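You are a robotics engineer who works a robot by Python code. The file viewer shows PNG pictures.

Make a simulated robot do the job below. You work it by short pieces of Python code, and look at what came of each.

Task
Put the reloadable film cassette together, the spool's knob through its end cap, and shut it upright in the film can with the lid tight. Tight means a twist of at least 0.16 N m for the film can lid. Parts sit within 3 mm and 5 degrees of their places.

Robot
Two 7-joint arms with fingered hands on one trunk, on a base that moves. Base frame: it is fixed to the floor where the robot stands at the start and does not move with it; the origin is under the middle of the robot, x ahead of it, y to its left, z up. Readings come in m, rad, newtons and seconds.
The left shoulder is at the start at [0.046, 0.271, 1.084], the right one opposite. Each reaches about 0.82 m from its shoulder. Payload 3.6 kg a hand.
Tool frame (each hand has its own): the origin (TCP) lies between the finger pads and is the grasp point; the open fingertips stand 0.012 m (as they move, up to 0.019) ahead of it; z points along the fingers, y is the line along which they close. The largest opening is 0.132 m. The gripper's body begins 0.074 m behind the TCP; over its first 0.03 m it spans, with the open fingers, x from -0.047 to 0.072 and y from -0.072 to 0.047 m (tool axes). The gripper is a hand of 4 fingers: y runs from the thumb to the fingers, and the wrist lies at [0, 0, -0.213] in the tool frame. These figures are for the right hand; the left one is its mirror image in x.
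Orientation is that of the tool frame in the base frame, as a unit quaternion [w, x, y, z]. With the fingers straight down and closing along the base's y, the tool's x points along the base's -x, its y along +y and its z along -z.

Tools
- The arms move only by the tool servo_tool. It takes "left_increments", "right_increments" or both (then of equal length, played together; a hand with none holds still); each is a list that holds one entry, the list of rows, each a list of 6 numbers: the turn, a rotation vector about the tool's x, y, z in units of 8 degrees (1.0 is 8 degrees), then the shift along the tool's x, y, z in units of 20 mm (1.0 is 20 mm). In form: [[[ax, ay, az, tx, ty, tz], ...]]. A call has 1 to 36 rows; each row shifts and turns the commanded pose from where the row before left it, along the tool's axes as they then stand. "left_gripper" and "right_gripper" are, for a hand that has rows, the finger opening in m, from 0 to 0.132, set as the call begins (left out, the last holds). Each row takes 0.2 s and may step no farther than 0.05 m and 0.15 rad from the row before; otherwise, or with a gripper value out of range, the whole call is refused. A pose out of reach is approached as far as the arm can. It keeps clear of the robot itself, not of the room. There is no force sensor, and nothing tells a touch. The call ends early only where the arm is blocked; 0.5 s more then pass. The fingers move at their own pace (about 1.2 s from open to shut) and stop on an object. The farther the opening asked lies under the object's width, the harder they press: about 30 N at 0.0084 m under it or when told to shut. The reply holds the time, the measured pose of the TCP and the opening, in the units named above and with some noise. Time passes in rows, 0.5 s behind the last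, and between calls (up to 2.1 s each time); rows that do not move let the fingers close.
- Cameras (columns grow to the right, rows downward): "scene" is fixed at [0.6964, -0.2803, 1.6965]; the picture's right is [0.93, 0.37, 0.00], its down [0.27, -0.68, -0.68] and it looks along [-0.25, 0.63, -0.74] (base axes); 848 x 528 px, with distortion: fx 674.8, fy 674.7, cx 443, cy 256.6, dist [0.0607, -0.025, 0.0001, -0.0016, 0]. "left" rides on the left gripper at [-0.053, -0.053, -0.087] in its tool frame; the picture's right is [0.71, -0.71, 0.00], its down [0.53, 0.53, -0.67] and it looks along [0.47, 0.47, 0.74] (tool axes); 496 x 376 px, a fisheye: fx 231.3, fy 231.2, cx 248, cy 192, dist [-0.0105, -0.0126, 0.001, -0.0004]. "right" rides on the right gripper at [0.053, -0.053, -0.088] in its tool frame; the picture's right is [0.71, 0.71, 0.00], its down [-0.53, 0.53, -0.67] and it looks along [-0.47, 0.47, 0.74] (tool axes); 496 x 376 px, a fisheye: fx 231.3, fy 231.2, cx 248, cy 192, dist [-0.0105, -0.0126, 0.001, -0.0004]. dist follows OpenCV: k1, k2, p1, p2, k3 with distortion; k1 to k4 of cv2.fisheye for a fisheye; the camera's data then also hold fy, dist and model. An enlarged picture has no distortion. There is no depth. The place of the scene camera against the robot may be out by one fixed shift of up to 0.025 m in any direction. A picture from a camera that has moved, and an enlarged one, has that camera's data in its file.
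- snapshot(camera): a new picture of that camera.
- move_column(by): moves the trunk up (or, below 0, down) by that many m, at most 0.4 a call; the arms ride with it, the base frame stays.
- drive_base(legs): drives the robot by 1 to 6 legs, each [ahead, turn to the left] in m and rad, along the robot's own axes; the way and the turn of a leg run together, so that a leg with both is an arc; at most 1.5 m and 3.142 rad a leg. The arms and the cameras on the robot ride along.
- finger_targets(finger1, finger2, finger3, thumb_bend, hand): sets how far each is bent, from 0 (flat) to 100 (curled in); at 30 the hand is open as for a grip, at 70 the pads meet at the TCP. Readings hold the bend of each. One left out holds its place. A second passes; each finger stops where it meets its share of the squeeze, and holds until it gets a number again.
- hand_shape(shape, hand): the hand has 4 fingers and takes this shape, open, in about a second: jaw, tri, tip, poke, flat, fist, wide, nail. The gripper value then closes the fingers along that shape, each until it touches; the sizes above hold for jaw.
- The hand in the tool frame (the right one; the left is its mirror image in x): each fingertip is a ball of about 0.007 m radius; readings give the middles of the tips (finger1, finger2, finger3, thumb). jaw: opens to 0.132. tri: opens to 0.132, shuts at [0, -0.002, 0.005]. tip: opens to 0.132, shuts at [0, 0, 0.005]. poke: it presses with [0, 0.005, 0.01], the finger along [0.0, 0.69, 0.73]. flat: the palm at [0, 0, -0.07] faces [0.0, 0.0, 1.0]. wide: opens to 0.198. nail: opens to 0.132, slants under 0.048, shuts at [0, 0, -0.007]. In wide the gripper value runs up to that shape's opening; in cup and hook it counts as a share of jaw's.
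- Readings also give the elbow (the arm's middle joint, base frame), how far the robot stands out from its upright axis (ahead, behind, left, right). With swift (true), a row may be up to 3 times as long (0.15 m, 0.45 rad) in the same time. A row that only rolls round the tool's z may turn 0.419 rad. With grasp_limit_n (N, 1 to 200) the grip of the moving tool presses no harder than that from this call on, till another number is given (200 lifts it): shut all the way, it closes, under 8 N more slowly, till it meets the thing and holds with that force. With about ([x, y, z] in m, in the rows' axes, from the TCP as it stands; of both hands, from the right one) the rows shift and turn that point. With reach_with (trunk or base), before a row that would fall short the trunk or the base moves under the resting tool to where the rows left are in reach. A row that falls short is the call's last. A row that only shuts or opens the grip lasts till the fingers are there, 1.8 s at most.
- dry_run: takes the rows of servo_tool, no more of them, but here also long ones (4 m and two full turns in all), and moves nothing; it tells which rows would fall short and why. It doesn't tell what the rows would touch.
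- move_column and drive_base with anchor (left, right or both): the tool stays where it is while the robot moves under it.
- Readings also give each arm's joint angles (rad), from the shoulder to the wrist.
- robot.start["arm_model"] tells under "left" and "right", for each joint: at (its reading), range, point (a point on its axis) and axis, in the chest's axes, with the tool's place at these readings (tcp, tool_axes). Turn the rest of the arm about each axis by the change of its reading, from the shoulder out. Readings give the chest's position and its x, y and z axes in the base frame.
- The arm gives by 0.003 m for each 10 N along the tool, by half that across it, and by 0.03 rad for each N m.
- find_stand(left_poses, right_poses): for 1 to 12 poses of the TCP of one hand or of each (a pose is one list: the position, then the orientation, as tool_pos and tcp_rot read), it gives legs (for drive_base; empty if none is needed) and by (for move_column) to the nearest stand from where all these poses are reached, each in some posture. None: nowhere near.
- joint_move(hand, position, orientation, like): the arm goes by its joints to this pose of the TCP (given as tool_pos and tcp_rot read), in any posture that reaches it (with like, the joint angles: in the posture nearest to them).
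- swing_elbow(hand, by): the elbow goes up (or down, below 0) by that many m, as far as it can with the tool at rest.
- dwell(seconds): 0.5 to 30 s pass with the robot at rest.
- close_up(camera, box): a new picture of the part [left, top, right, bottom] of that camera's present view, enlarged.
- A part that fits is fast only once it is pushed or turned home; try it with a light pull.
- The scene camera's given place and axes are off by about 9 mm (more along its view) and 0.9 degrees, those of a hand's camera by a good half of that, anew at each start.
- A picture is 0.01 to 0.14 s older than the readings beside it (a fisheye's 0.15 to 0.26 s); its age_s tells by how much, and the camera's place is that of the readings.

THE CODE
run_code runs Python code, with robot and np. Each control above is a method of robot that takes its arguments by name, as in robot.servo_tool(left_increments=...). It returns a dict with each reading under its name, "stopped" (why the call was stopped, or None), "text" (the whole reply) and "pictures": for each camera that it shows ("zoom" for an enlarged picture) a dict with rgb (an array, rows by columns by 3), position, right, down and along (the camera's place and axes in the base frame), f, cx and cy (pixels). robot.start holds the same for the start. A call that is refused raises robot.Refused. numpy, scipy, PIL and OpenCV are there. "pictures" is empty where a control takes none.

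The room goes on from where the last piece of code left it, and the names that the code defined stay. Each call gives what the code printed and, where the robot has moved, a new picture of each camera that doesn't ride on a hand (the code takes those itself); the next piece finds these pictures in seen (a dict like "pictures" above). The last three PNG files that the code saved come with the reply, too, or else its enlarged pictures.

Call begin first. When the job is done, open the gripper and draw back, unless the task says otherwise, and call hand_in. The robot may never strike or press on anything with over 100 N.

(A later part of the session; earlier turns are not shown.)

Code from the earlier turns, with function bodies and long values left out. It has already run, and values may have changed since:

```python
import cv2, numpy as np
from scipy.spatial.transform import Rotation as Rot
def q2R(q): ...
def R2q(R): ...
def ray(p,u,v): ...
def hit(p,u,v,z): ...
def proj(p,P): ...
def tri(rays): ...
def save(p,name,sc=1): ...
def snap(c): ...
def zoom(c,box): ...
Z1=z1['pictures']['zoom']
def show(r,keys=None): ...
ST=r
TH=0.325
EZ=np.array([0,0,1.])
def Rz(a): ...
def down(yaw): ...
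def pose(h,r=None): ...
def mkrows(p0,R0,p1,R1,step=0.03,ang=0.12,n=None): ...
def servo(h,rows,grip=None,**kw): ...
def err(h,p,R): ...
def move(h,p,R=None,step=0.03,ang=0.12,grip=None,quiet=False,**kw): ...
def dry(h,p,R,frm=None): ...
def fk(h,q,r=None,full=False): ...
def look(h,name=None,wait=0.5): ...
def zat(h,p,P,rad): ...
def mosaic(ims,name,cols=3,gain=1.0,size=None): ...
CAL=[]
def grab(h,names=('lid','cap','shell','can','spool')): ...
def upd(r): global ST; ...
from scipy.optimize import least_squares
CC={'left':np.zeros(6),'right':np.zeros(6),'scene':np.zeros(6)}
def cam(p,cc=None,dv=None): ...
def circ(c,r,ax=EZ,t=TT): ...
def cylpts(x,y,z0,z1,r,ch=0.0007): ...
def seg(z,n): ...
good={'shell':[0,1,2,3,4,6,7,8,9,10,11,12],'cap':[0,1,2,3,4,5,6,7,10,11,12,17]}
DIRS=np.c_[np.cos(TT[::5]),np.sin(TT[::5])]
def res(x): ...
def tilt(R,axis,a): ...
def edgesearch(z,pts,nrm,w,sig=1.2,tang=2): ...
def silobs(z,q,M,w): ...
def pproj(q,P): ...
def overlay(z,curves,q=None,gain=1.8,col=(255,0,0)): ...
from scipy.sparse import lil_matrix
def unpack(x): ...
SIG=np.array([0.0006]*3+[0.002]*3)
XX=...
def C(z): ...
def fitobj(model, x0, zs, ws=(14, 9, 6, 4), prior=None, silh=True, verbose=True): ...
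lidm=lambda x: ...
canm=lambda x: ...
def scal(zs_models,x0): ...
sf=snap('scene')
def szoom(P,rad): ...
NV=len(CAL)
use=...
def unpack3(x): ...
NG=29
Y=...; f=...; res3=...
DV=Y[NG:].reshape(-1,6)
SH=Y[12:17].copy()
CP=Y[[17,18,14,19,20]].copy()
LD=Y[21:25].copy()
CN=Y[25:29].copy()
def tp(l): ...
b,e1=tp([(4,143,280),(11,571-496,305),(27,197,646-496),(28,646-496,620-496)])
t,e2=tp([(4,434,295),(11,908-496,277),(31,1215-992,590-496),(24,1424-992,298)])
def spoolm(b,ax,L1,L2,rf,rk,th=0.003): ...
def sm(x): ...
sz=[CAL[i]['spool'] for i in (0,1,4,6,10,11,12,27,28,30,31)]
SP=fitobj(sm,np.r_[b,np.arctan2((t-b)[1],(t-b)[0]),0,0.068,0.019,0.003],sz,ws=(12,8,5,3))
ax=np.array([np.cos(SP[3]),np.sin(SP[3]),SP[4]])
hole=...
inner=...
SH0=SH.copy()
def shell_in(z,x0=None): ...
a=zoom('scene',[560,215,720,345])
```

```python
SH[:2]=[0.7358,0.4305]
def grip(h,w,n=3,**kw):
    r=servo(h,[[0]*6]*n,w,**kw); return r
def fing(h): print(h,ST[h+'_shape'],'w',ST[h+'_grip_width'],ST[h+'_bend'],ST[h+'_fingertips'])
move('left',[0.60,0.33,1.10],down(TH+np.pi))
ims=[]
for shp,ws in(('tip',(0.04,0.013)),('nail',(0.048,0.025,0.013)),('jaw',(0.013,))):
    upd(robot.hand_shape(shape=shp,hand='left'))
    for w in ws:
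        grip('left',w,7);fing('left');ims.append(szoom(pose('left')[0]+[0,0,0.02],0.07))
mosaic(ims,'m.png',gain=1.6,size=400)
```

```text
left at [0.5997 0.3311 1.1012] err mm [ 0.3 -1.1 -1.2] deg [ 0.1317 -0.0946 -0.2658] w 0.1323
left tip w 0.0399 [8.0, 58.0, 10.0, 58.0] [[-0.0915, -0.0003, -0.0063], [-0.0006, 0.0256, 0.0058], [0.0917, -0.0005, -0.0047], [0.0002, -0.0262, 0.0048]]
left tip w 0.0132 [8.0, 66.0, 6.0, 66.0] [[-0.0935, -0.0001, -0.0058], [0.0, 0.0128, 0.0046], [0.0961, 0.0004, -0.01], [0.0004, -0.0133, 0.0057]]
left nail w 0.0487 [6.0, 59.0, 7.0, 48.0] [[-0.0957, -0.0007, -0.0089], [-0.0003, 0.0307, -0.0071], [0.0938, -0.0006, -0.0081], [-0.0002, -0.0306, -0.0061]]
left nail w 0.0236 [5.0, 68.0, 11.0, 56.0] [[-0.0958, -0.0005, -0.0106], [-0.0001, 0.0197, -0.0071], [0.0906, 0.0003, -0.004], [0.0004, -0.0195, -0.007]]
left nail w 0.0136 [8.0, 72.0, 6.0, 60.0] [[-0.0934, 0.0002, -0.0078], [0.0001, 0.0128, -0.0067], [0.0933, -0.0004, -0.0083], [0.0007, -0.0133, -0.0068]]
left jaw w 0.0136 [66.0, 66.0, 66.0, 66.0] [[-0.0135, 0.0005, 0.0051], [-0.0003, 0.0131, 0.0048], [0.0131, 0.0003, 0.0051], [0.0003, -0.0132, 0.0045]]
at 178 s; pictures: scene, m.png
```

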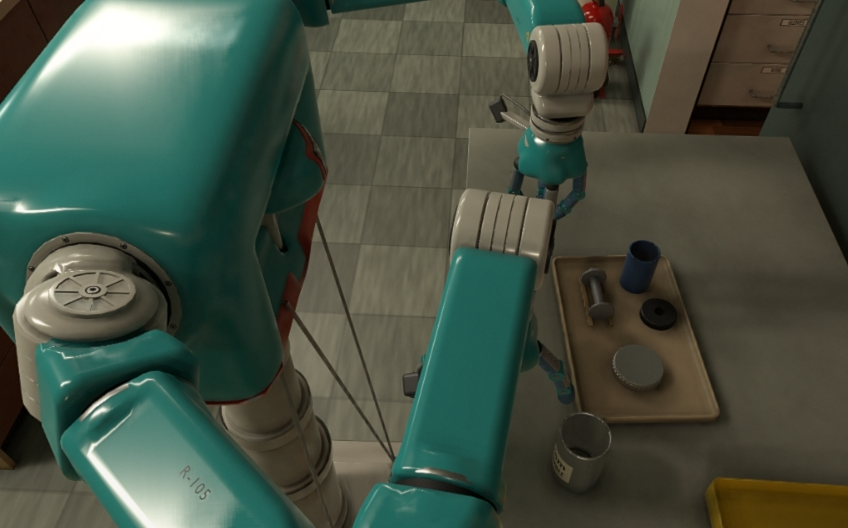

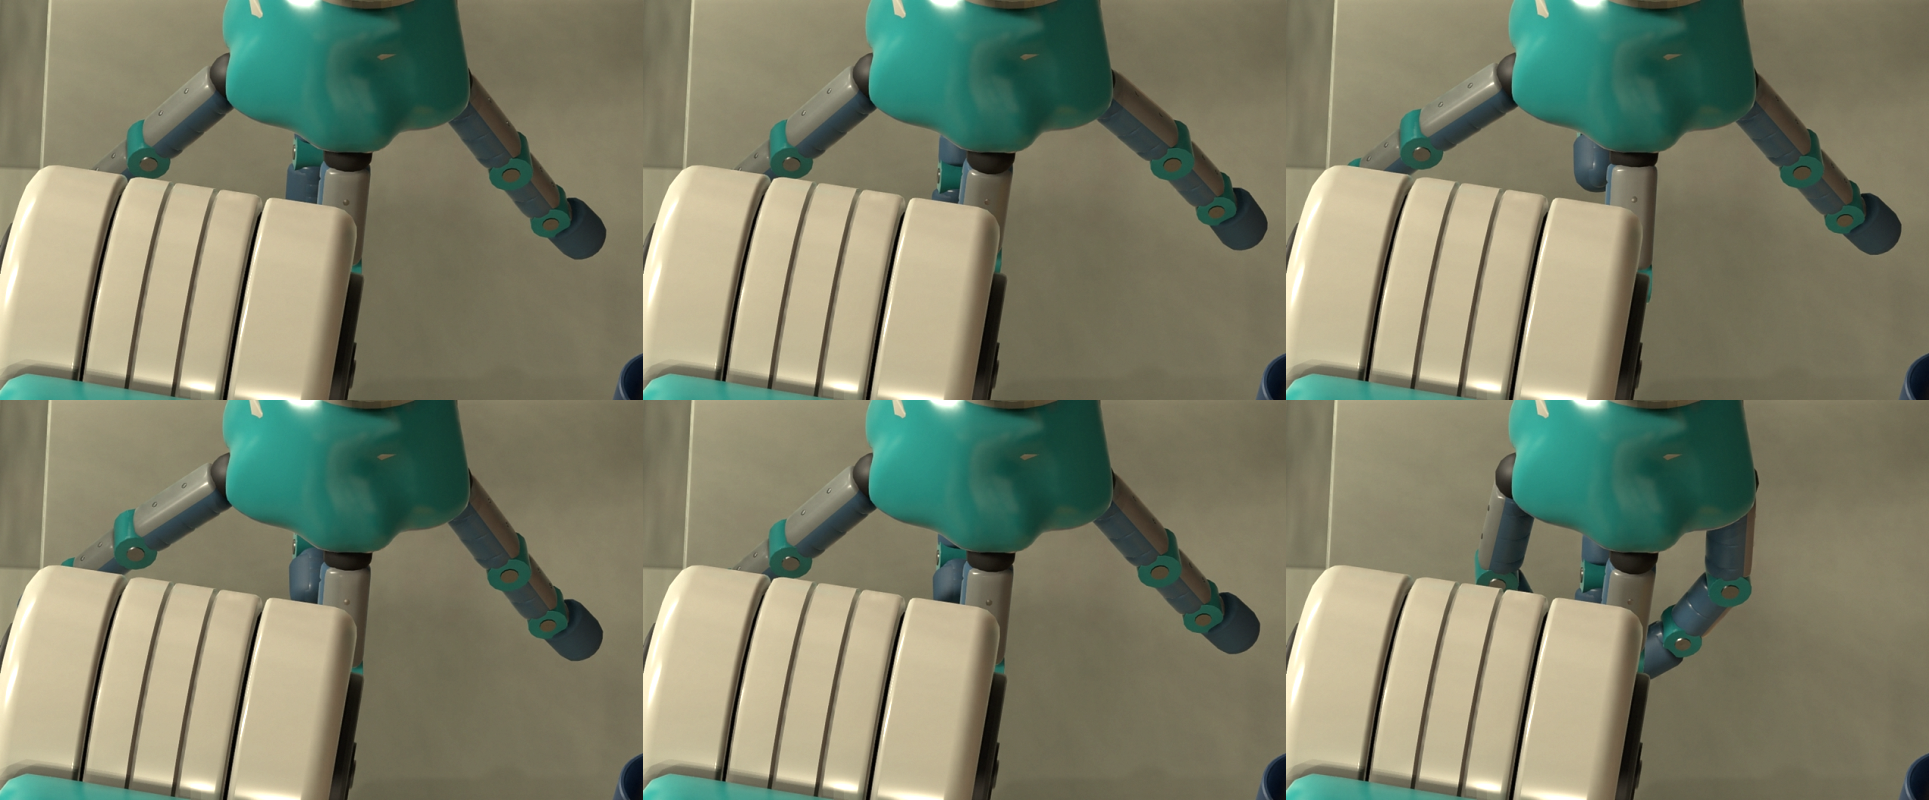

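```python
def frame(z,y):
    z=np.array(z,float);z/=np.linalg.norm(z);y=np.array(y,float);y-=z*(y@z);y/=np.linalg.norm(y);return np.c_[np.cross(y,z),y,z]
PT=np.array([0.72,0.28,1.10]);q=C(sf);d=PT-q['position'];d/=np.linalg.norm(d)
yy=np.cross(d,EZ);yy/=np.linalg.norm(yy);zz=np.cross(d,yy)
Rp=frame(zz,yy);print(Rp,dry('left',PT,Rp))
move('left',PT,Rp);print(ST['left_joint angles'])
ims=[]
for shp,ws in(('nail',(0.048,0.013)),('tip',(0.013,0.051)),('jaw',(0.064,0.037))):
    upd(robot.hand_shape(shape=shp,hand='left'))
    for w in ws:
        grip('left',w,7);fing('left');P,R=pose('left');z=szoom(P-R[:,2]*0.025,0.055)
        tips=np.array(ST['left_fingertips'])@R.T+P;qq=C(z)
        grid=[np.array([[0,y,zz_] for y in np.linspace(-.07,.07,29)])@R.T+P for zz_ in np.arange(-0.07,0.021,0.01)]
        im=overlay(z,[circ(t,0.007,t-qq['position']) for t in tips[[1,3]]],qq,1.8)
        for g in grid:
            for u,v in proj(qq,g)[::2]: cv2.circle(im,(int(u),int(v)),1,(255,255,0),-1)
        ims.append(im)
mosaic(ims,'m.png',cols=2)
```

```text
[[ 0.0202  0.9996 -0.021 ]
 [ 0.693  -0.0292 -0.7204]
 [-0.7207 -0.     -0.6933]] every row is in reach
left fingertips at the last pose, as now bent (base frame): [[0.72, 0.265, 1.105], [0.733, 0.274, 1.096], [0.721, 0.283, 1.087], [0.707, 0.275, 1.096]]
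left at [0.7216 0.278  1.0997] err mm [-1.6  2.   0.3] deg [-0.2354  0.0528 -0.1078] w 0.0136
[1.887, 0.401, -2.124, 0.99, 0.127, 1.066, 3.016]
left nail w 0.0488 [9.0, 59.0, 6.0, 48.0] [[-0.0905, 0.0002, -0.0049], [-0.0004, 0.0308, -0.0072], [0.0958, 0.0004, -0.0096], [-0.0004, -0.0306, -0.0064]]
left nail w 0.0126 [6.0, 72.0, 6.0, 60.0] [[-0.0964, -0.0001, -0.0083], [-0.0004, 0.0127, -0.0062], [0.0957, 0.0005, -0.0098], [0.0003, -0.0124, -0.0069]]
left tip w 0.0142 [9.0, 67.0, 8.0, 66.0] [[-0.0925, -0.0005, -0.0069], [-0.0002, 0.0121, 0.0052], [0.0926, 0.0005, -0.0061], [-0.0005, -0.0135, 0.0051]]
left tip w 0.0515 [9.0, 55.0, 9.0, 54.0] [[-0.0925, -0.0005, -0.0069], [0.0, 0.0319, 0.0048], [0.0918, -0.0008, -0.0067], [-0.0008, -0.0318, 0.006]]
left jaw w 0.0638 [51.0, 51.0, 51.0, 50.0] [[-0.0383, 0.0004, 0.0051], [0.0002, 0.0381, 0.0048], [0.0385, 0.0008, 0.0053], [0.0004, -0.0391, 0.0049]]
left jaw w 0.0369 [59.0, 59.0, 59.0, 59.0] [[-0.0252, -0.0001, 0.0048], [-0.0001, 0.0248, 0.0052], [0.0251, 0.0001, 0.0046], [-0.0007, -0.0251, 0.0047]]
at 201 s; pictures: scene, m.png
```

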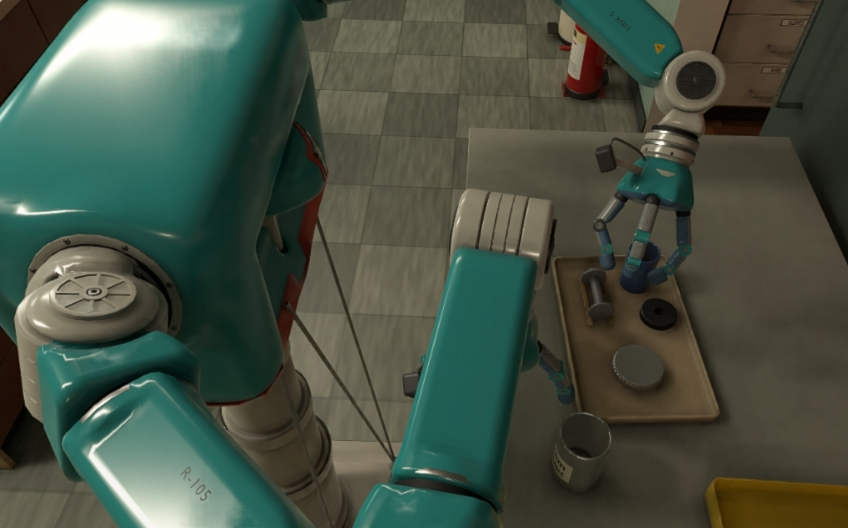

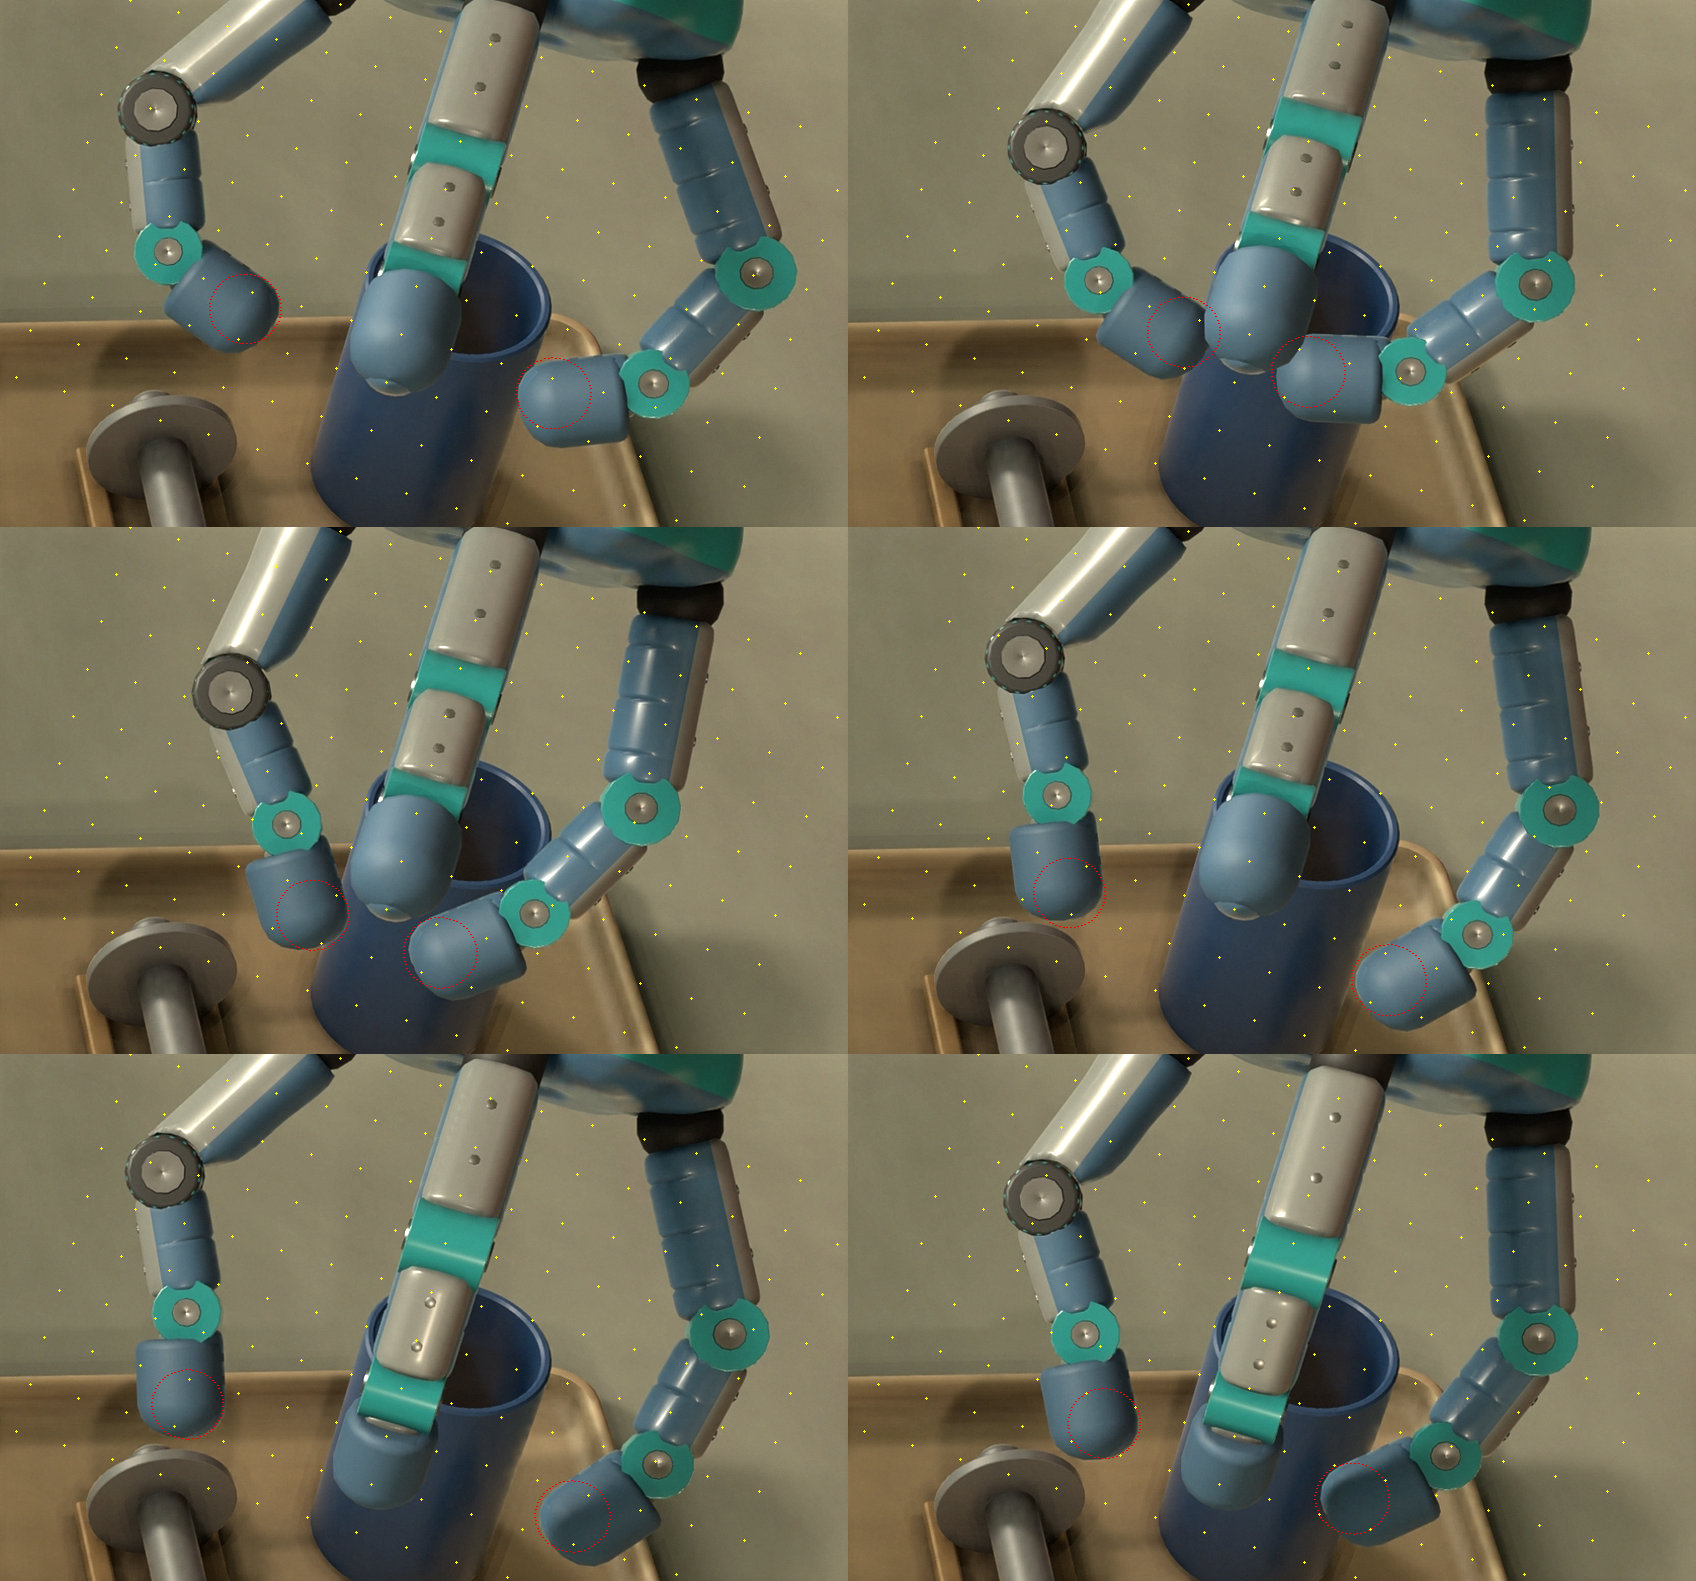

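```python
EST={h:pose(h) for h in('left','right')}
def fuse(h,p,R,g=0.3):
    e=err(h,p,R)
    if np.linalg.norm(e[0])>0.004 or np.linalg.norm(e[1])>0.025: EST[h]=pose(h)
    else: EST[h]=(p-g*e[0],Rot.from_rotvec(-g*e[1]).as_matrix()@R)
    return e
def mv(h,p,R=None,step=0.03,ang=0.12,grip=None,quiet=False,g=0.3,**kw):
    p0,R0=EST[h]; p=np.array(p,float)
    if R is None: R=R0
    r=servo(h,mkrows(p0,R0,p,R,step,ang),grip,**kw)
    e=fuse(h,p,R,g)
    if not quiet: print(h,pose(h)[0],'read-aim mm',np.round(-e[0]*1000,1),'deg',np.round(-np.degrees(e[1]),1),'w',r[h+'_grip_width'])
    return r
def mid(h,w,n=3,**kw): return grip(h,w,n,**kw)
mv('left',[0.66,0.50,1.14],down(TH+2.4));mv('left',[0.55,0.60,1.12],down(TH+2.4),grip=0.06)
AX=np.array([np.cos(SP[3]),np.sin(SP[3]),0]);NX=np.array([AX[1],-AX[0],0])
CORE=SP[:3]+AX*SP[5]/2
RG=tilt(down(SP[3]-np.pi/2-np.pi/4),AX,-np.radians(12));print(RG[:,2],CORE)
PG=CORE-RG[:,2]*0.0055
print(dry('right',PG-RG[:,2]*0.09,RG));print(dry('right',PG,RG))
print(robot.find_stand(right_poses=[list(PG)+R2q(RG)]))
```

```text
left [0.6599 0.501  1.14  ] read-aim mm [-0.1  1.  -0. ] deg [ 0.   0.1 -0.4] w 0.0369
left [0.5494 0.6002 1.1206] read-aim mm [-0.6  0.2  0.6] deg [ 0.   0.1 -0.3] w 0.0594
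[ 0.1921  0.0796 -0.9781] [0.6892 0.3726 0.9262]
every row is in reach
right fingertips at the last pose, as now bent (base frame): [[0.604, 0.392, 1.005], [0.696, 0.431, 1.026], [0.735, 0.337, 1.026], [0.643, 0.297, 1.005]]
every row is in reach
right fingertips at the last pose, as now bent (base frame): [[0.621, 0.399, 0.917], [0.713, 0.437, 0.938], [0.752, 0.343, 0.938], [0.66, 0.304, 0.917]]
{'stopped': None, 'text': 'legs: [[0.0, 0.262]]\nby: -0.1', 'legs': [[0.0, 0.262]], 'by': -0.1, 'pictures': {}}
at 207 s; pictures: scene
```

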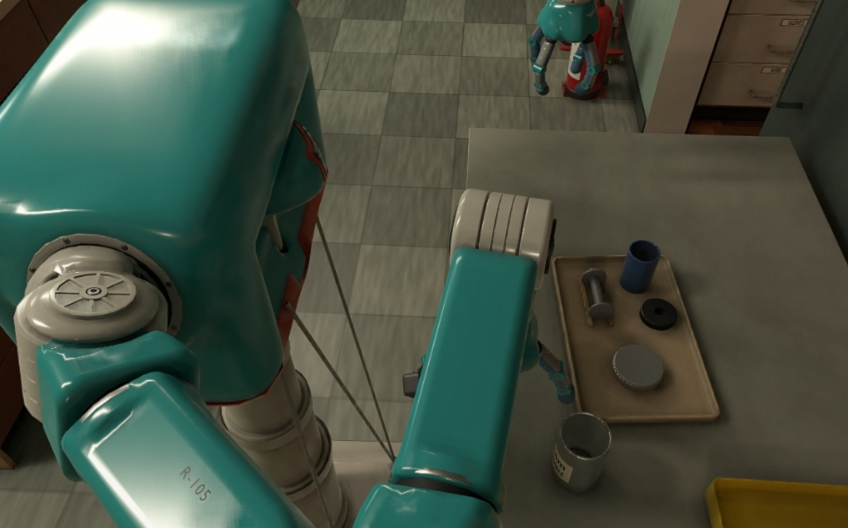

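```python
mv('right',PG-RG[:,2]*0.15,RG,grip=0.036)
mv('right',PG-RG[:,2]*0.07,RG);print(ST['right_joint angles'],ST['right_elbow']);fing('right')
p=look('right','r.png');z=zat('right',C(p),CORE,0.06)
def spool_in(zs,x0,ws=(14,9,6,4),verbose=True):
    # x: bottom centre, two tilt terms about the first guess of the axis
    b0,a0=x0;a0=np.array(a0)/np.linalg.norm(a0);e1=np.cross(a0,[0.3,0.5,0.81] if abs(a0[2])<0.7 else [1,0,0]);e1/=np.linalg.norm(e1);e2=np.cross(a0,e1)
    def get(x):
        a=a0+e1*x[3]/0.06+e2*x[4]/0.06;a/=np.linalg.norm(a);return x[:3]-a*0.033,a
    def m(x):
        b,a=get(x);f1,f2,kn=spoolm(b,a,SP[5],0.0792,SP[6],0.0065,SP[7]);return [(f1,'sil'),(f2,'sil')]
    x0_=np.r_[b0+a0*0.033,0,0]
    x=fitobj(m,x0_,zs,ws,prior=lambda x:(x-x0_)/0.003,verbose=verbose);return get(x)
def spoolc(b,a): return list(spoolm(b,a,SP[5],0.0792,SP[6],0.0065,SP[7]))
print(spool_in([z],(SP[:3],AX)),SP[:3],AX)
save(overlay(z,spoolc(SP[:3],AX)+[cylpts(*SH)],C(z)),'m.png',1.5)
```

```text
right [0.6579 0.3587 1.0793] read-aim mm [-1.4 -1.5  1. ] deg [-0.3  0.3 -0. ] w 0.0345
right [0.6742 0.3665 0.9991] read-aim mm [-0.5 -0.1 -0.9] deg [-0.1  0.2 -0.1] w 0.0365
[1.52, 0.143, -1.309, 1.131, 1.297, -1.433, 0.442] [0.6141, 0.0631, 1.2308]
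right jaw w 0.0365 [59.0, 59.0, 59.0, 59.0] [[0.0252, -0.0007, 0.0052], [0.0005, 0.0254, 0.0051], [-0.0253, 0.0001, 0.0052], [0.0003, -0.0247, 0.0048]]
[0.6897 0.3723 0.9277 0.0002 0.0003] res 0.4821062785618026 75
(array([0.7023, 0.3418, 0.9279]), array([-0.3817,  0.9243, -0.0057])) [0.7017 0.3423 0.9262] [-0.3828  0.9238  0.    ]
at 211 s; pictures: scene, r.png, m.png
```

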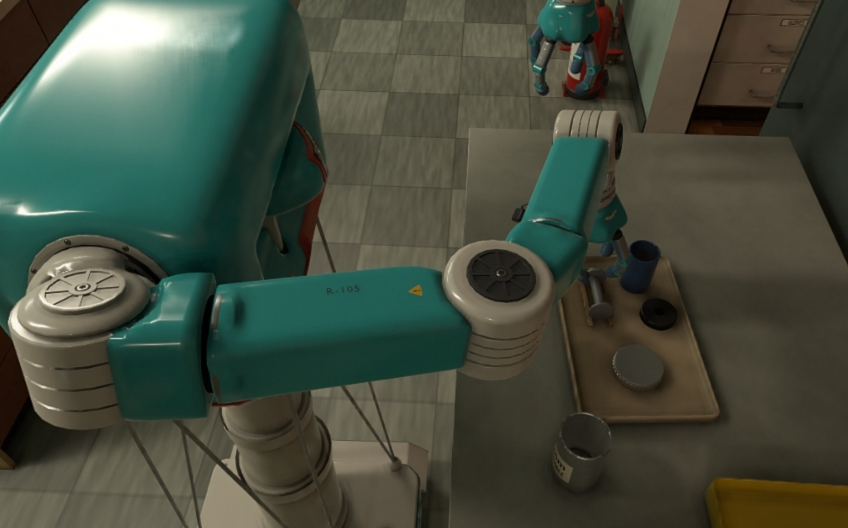

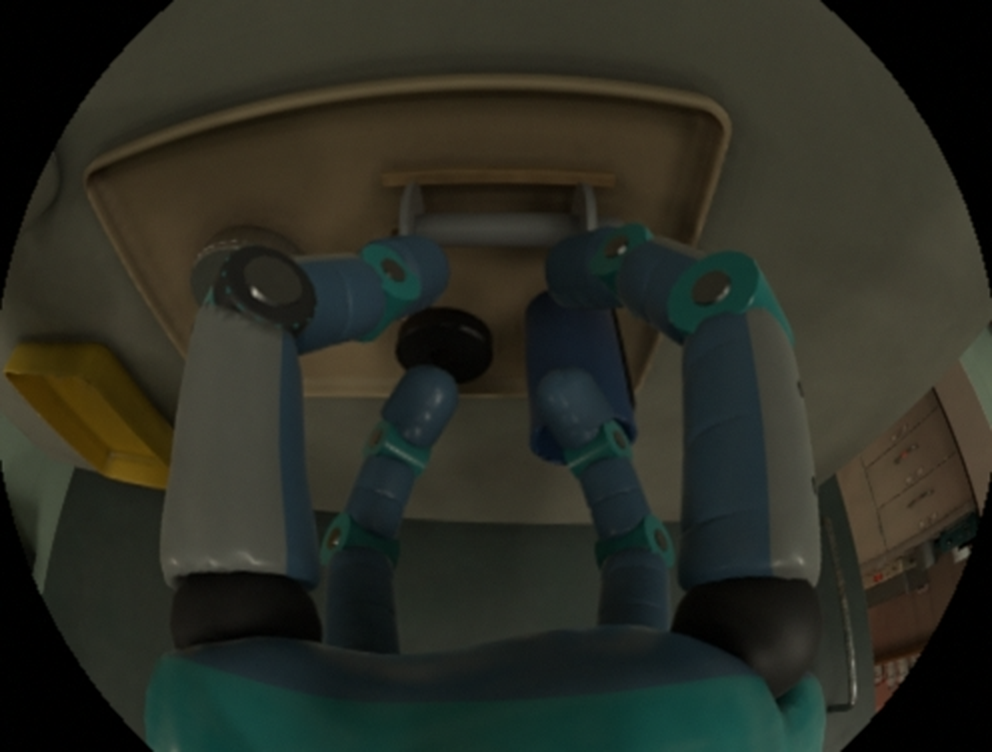

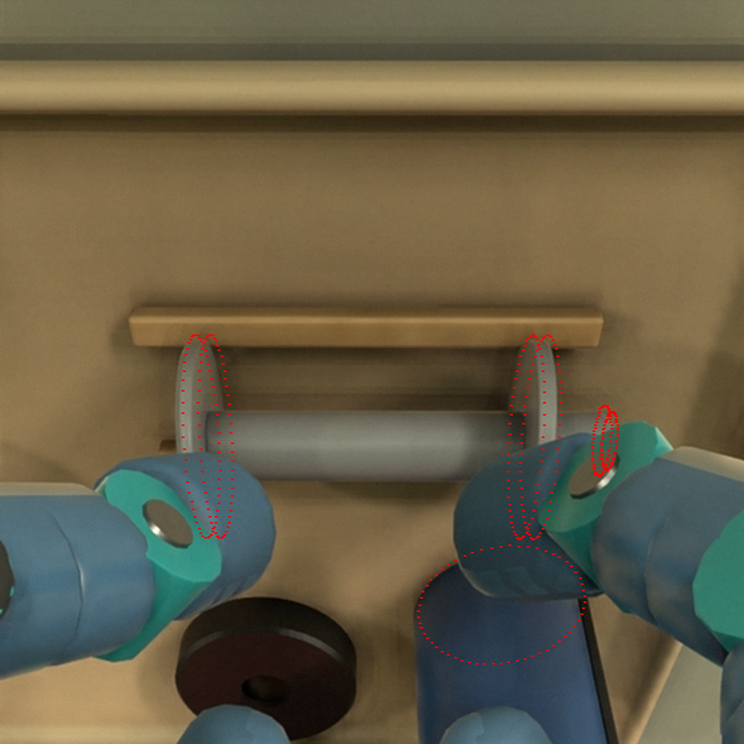

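```python
mv('right',PG-RG[:,2]*0.025,RG,step=0.01,grip=0.033)
p1=look('right')
mv('right',PG-RG[:,2]*0.0005,RG,step=0.006)
p=look('right');z=zat('right',C(p),CORE,0.05)
a=szoom(CORE+[0.02,0.02,0.02],0.07)
mosaic([p1,p],'r.png',gain=1.8)
mosaic([overlay(z,spoolc(SP[:3],AX),C(z)),overlay(a,spoolc(SP[:3],AX)+[cylpts(*SH)],C(a))],'m.png');print(ST['right_elbow'])
```

```text
right [0.6826 0.3695 0.9544] read-aim mm [-0.7 -0.6 -1.6] deg [-0.1  0.2 -0.1] w 0.0341
right [0.6867 0.372  0.933 ] read-aim mm [-1.3 -0.1  0.9] deg [-0.  -0.1 -0. ] w 0.0341
[0.5951, 0.0741, 1.1963]
at 215 s; pictures: scene, r.png, m.png
```

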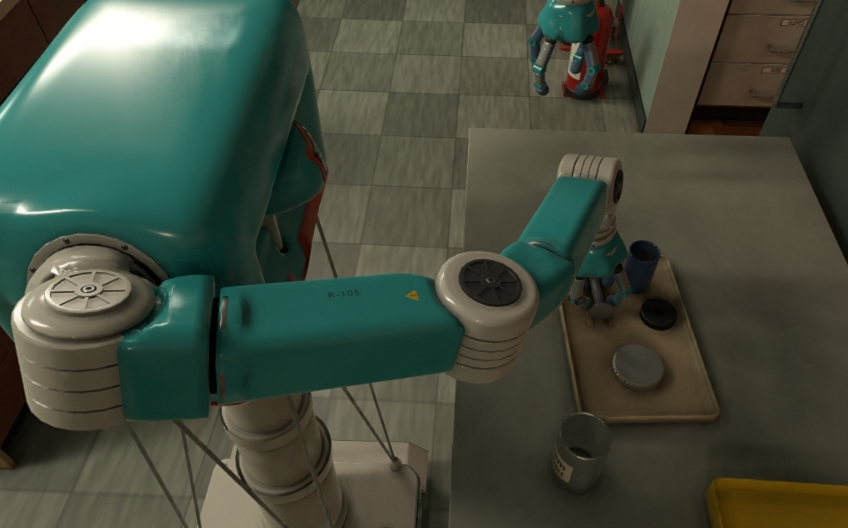

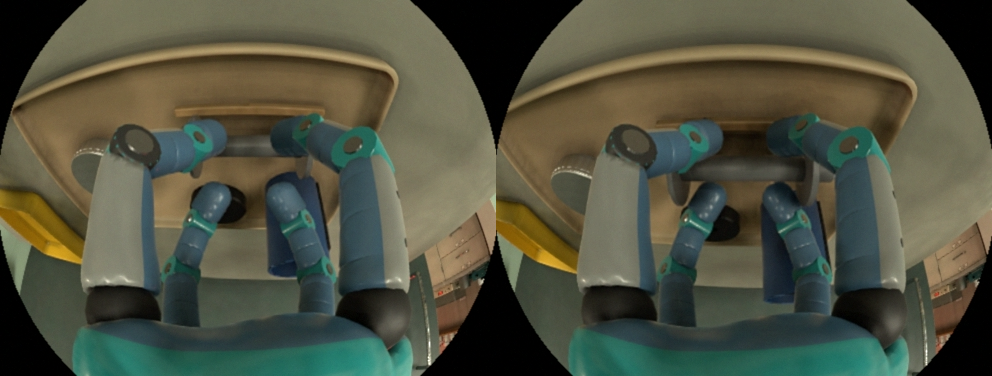

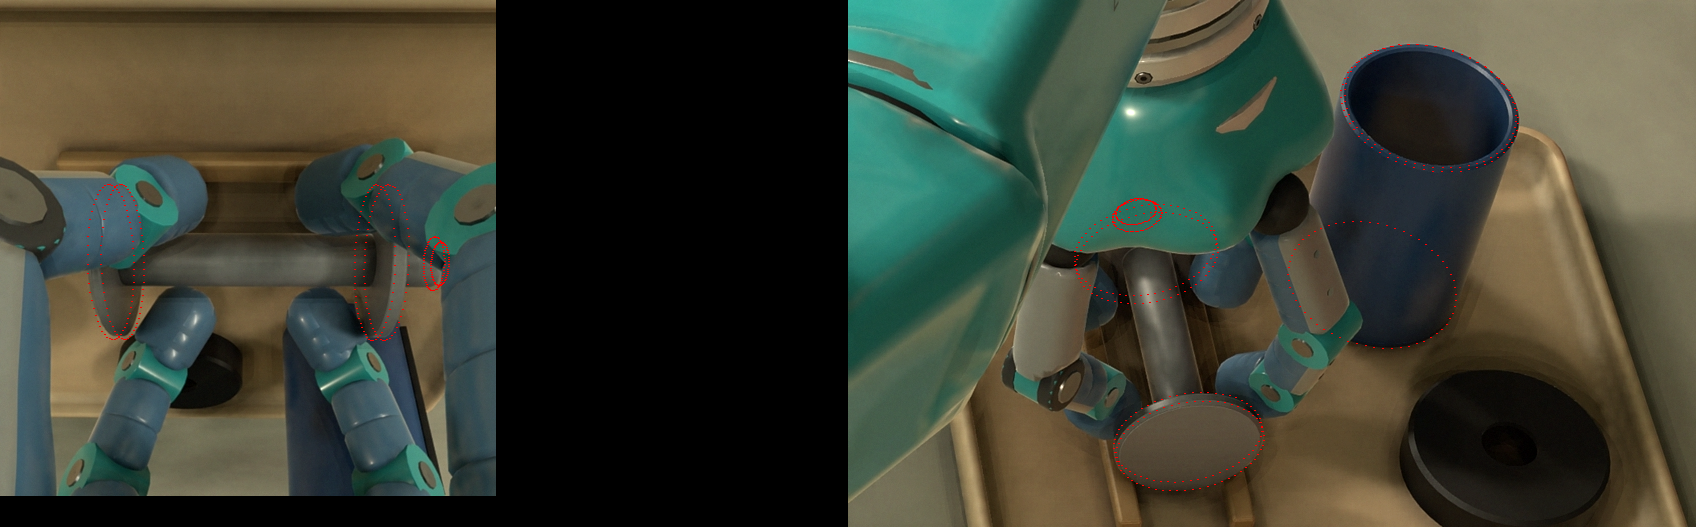

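```python
mv('right',PG+RG[:,2]*0.0005,RG)
grip('right',0.0,6,grasp_limit_n=10);fing('right')
mv('right',PG+[0,0,0.012],RG,step=0.004);fing('right')
p=look('right');z=zat('right',C(p),CORE+[0,0,0.012],0.05)
a=szoom(CORE+[0.02,0.02,0.02],0.07)
mosaic([overlay(z,spoolc(SP[:3]+[0,0,0.012],AX),C(z)),overlay(a,spoolc(SP[:3]+[0,0,0.012],AX)+[cylpts(*SH)],C(a))],'m.png')
```

```text
right [0.6879 0.3738 0.9308] read-aim mm [-0.3  1.6 -0.3] deg [-0.  -0.1 -0. ] w 0.0341
right jaw w 0.0188 [66.0, 65.0, 65.0, 64.0] [[0.0152, -0.0007, 0.0049], [0.0001, 0.0163, 0.0035], [-0.0156, -0.0005, 0.0045], [-0.0003, -0.0151, 0.0045]]
right [0.6888 0.3727 0.9443] read-aim mm [0.7 0.6 0.7] deg [-0.  -0.1 -0. ] w 0.0188
right jaw w 0.0188 [66.0, 65.0, 65.0, 64.0] [[0.0152, -0.0007, 0.0049], [0.0001, 0.0163, 0.0035], [-0.0156, -0.0005, 0.0045], [-0.0003, -0.0151, 0.0045]]
at 219 s; pictures: scene, m.png
```

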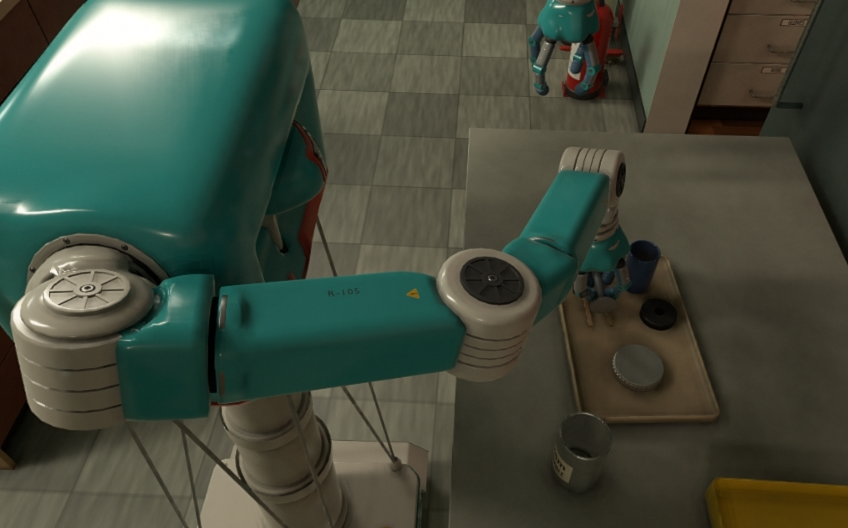

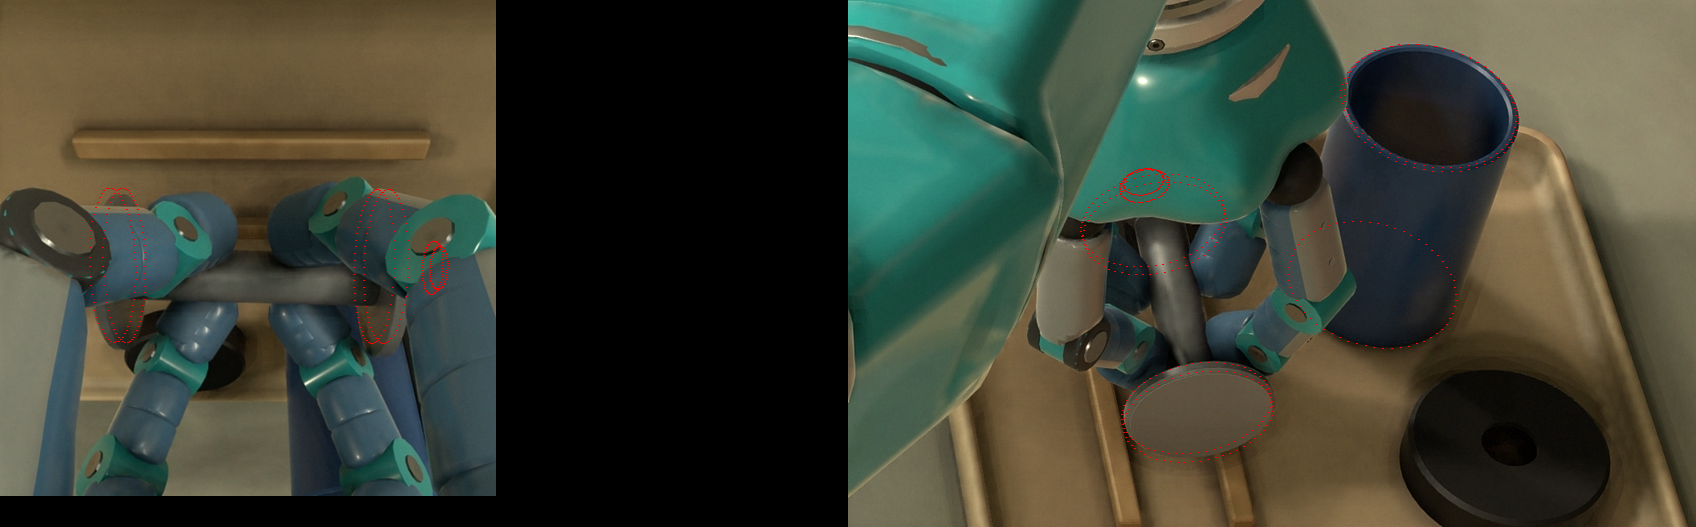

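```python
mv('right',PG-RG[:,2]*0.06+[0,0,0.012],RG,step=0.012)
mv('right',[0.66,0.32,1.08],RG,step=0.02)
RH=tilt(tilt(RG,NX,np.pi/2),EZ,-0.35);PH=np.array([0.66,0.31,1.08])
print(RH[:,2],dry('right',PH,RH))
```

```text
right [0.6755 0.3663 1.0022] read-aim mm [-1.1 -1.  -0.1] deg [ 0.1 -0.1 -0. ] w 0.0187
right [0.6604 0.3197 1.0807] read-aim mm [ 0.4 -0.3  0.7] deg [-0.2  0.4  0. ] w 0.0187
[ 0.1659  0.9861 -0.    ] every row is in reach
right fingertips at the last pose, as now bent (base frame): [[0.651, 0.316, 1.089], [0.672, 0.312, 1.091], [0.672, 0.313, 1.069], [0.651, 0.316, 1.069]]
at 222 s; pictures: scene
```

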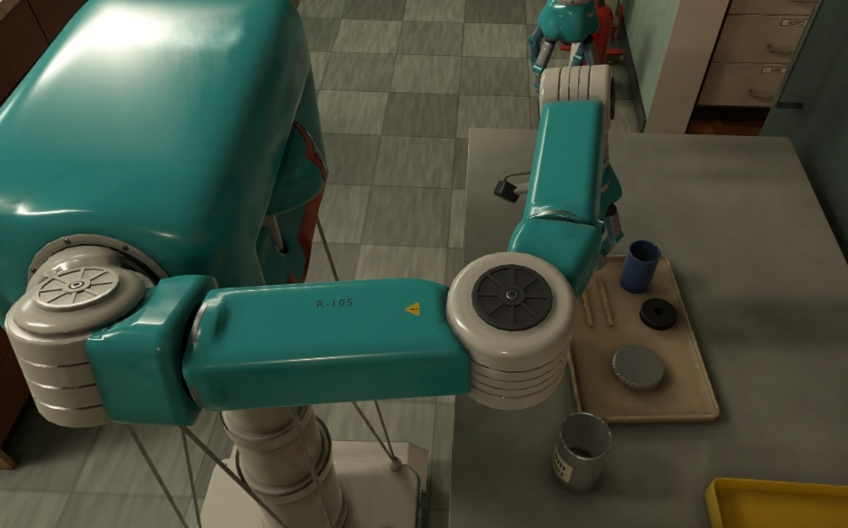

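```python
PH=np.array([0.66,0.31,1.10])
rv=Rot.from_matrix(RH@RG.T).as_rotvec()
for k in (1/3,2/3,1):
    mv('right',PH,Rot.from_rotvec(rv*k).as_matrix()@RG,ang=0.1);print(ST['right_elbow'],ST['right_joint angles'])
    if ST['right_elbow'][2]<1.05: break
fing('right')
p=look('right','r.png')
a=szoom(PH,0.07);save(a,'m.png')
```

```text
right [0.6612 0.3084 1.1001] read-aim mm [ 1.2 -1.6  0.1] deg [0.3 0.3 0.3] w 0.0182
[0.6579, -0.0918, 1.228] [1.335, 0.621, -1.051, 1.824, 1.264, -1.208, 0.745]
right [0.6599 0.3093 1.0992] read-aim mm [-0.1 -0.7 -0.8] deg [ 0.2 -0.2 -0. ] w 0.0181
[0.6313, -0.1611, 1.1365] [0.965, 0.698, -0.904, 1.997, 0.981, -0.771, 0.874]
right [0.6603 0.3094 1.0994] read-aim mm [ 0.3 -0.6 -0.6] deg [-0.1  0.1  0.4] w 0.0183
[0.5645, -0.1766, 1.039] [0.606, 0.581, -0.794, 1.958, 0.791, -0.279, 0.864]
right jaw w 0.0183 [66.0, 65.0, 65.0, 65.0] [[0.0146, 0.0002, 0.0049], [0.0001, 0.0166, 0.0039], [-0.0156, -0.0005, 0.0045], [-0.0003, -0.0151, 0.0045]]
at 228 s; pictures: scene, r.png, m.png
```

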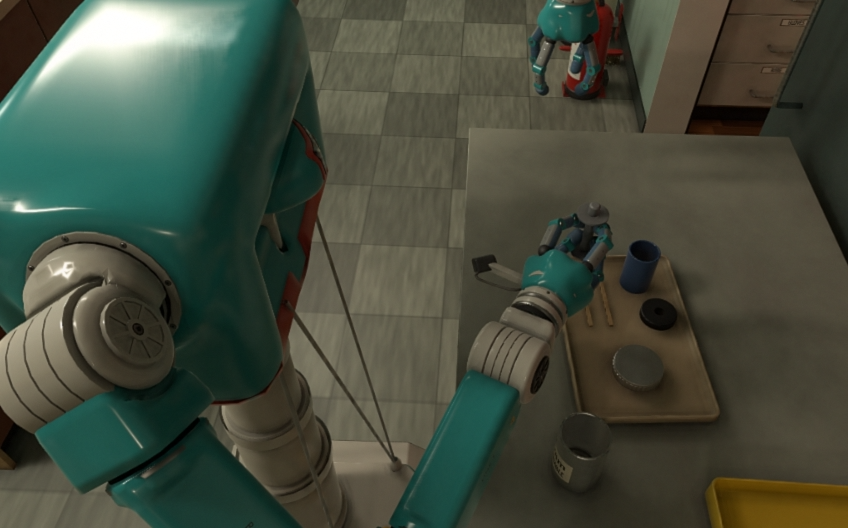

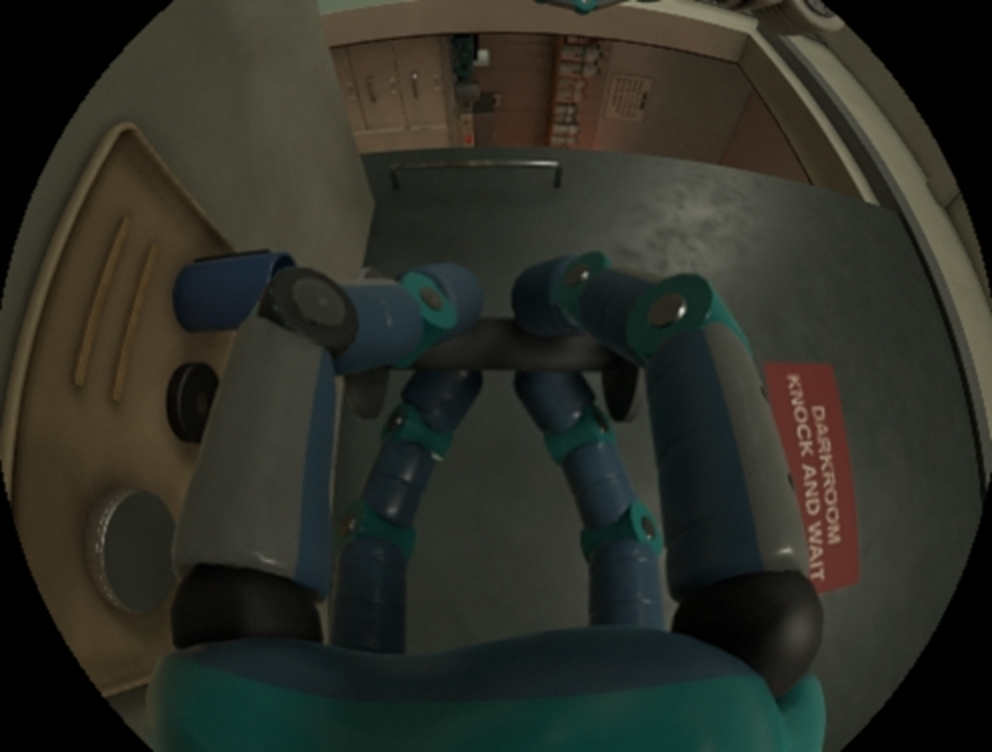

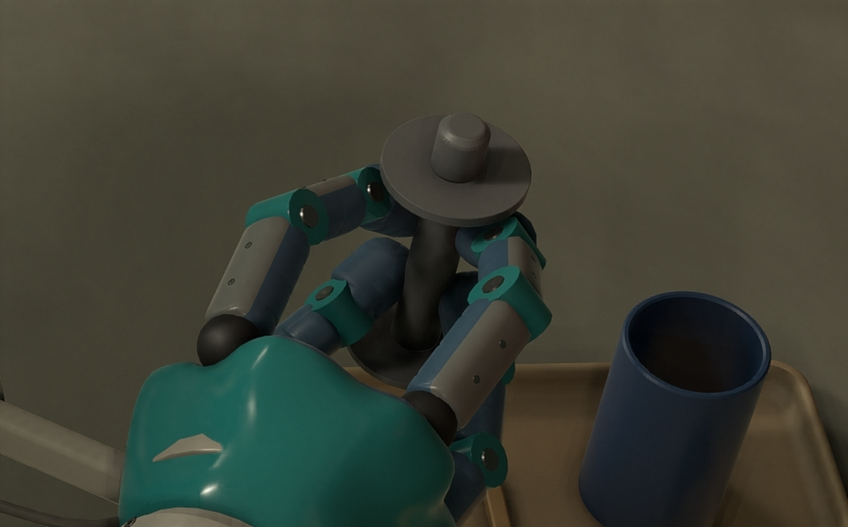

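```python
YL=np.arctan2(RH[1,2],RH[0,2])+np.pi/2
b0=PH+RH[:,2]*0.003-EZ*0.0327
mv('left',b0+[-0.025,0.04,0.15],down(YL),grip=0.06);print(ST['left_joint angles'])
p=look('left','l.png');z=zat('left',C(p),b0+EZ*0.045,0.055)
a=szoom(b0+EZ*0.04,0.055)
b1,a1=spool_in([z,a],(b0,EZ));print(b1,a1,b0)
mosaic([overlay(z,spoolc(b1,a1),C(z)),overlay(a,spoolc(b1,a1),C(a))],'m.png')
```

```text
left [0.6351 0.3522 1.2172] read-aim mm [-0.4 -0.8 -0.1] deg [ 0.1  0.2 -0.1] w 0.0594
[2.278, 0.604, -1.944, 1.398, -0.726, 1.337, 2.023]
[ 0.6618  0.3143  1.1    -0.0015 -0.0002] res 0.7565287196943953 175
[0.6616 0.3151 1.0671] [ 0.004  -0.0247  0.9997] [0.6605 0.313  1.0673]
at 231 s; pictures: scene, l.png, m.png
```

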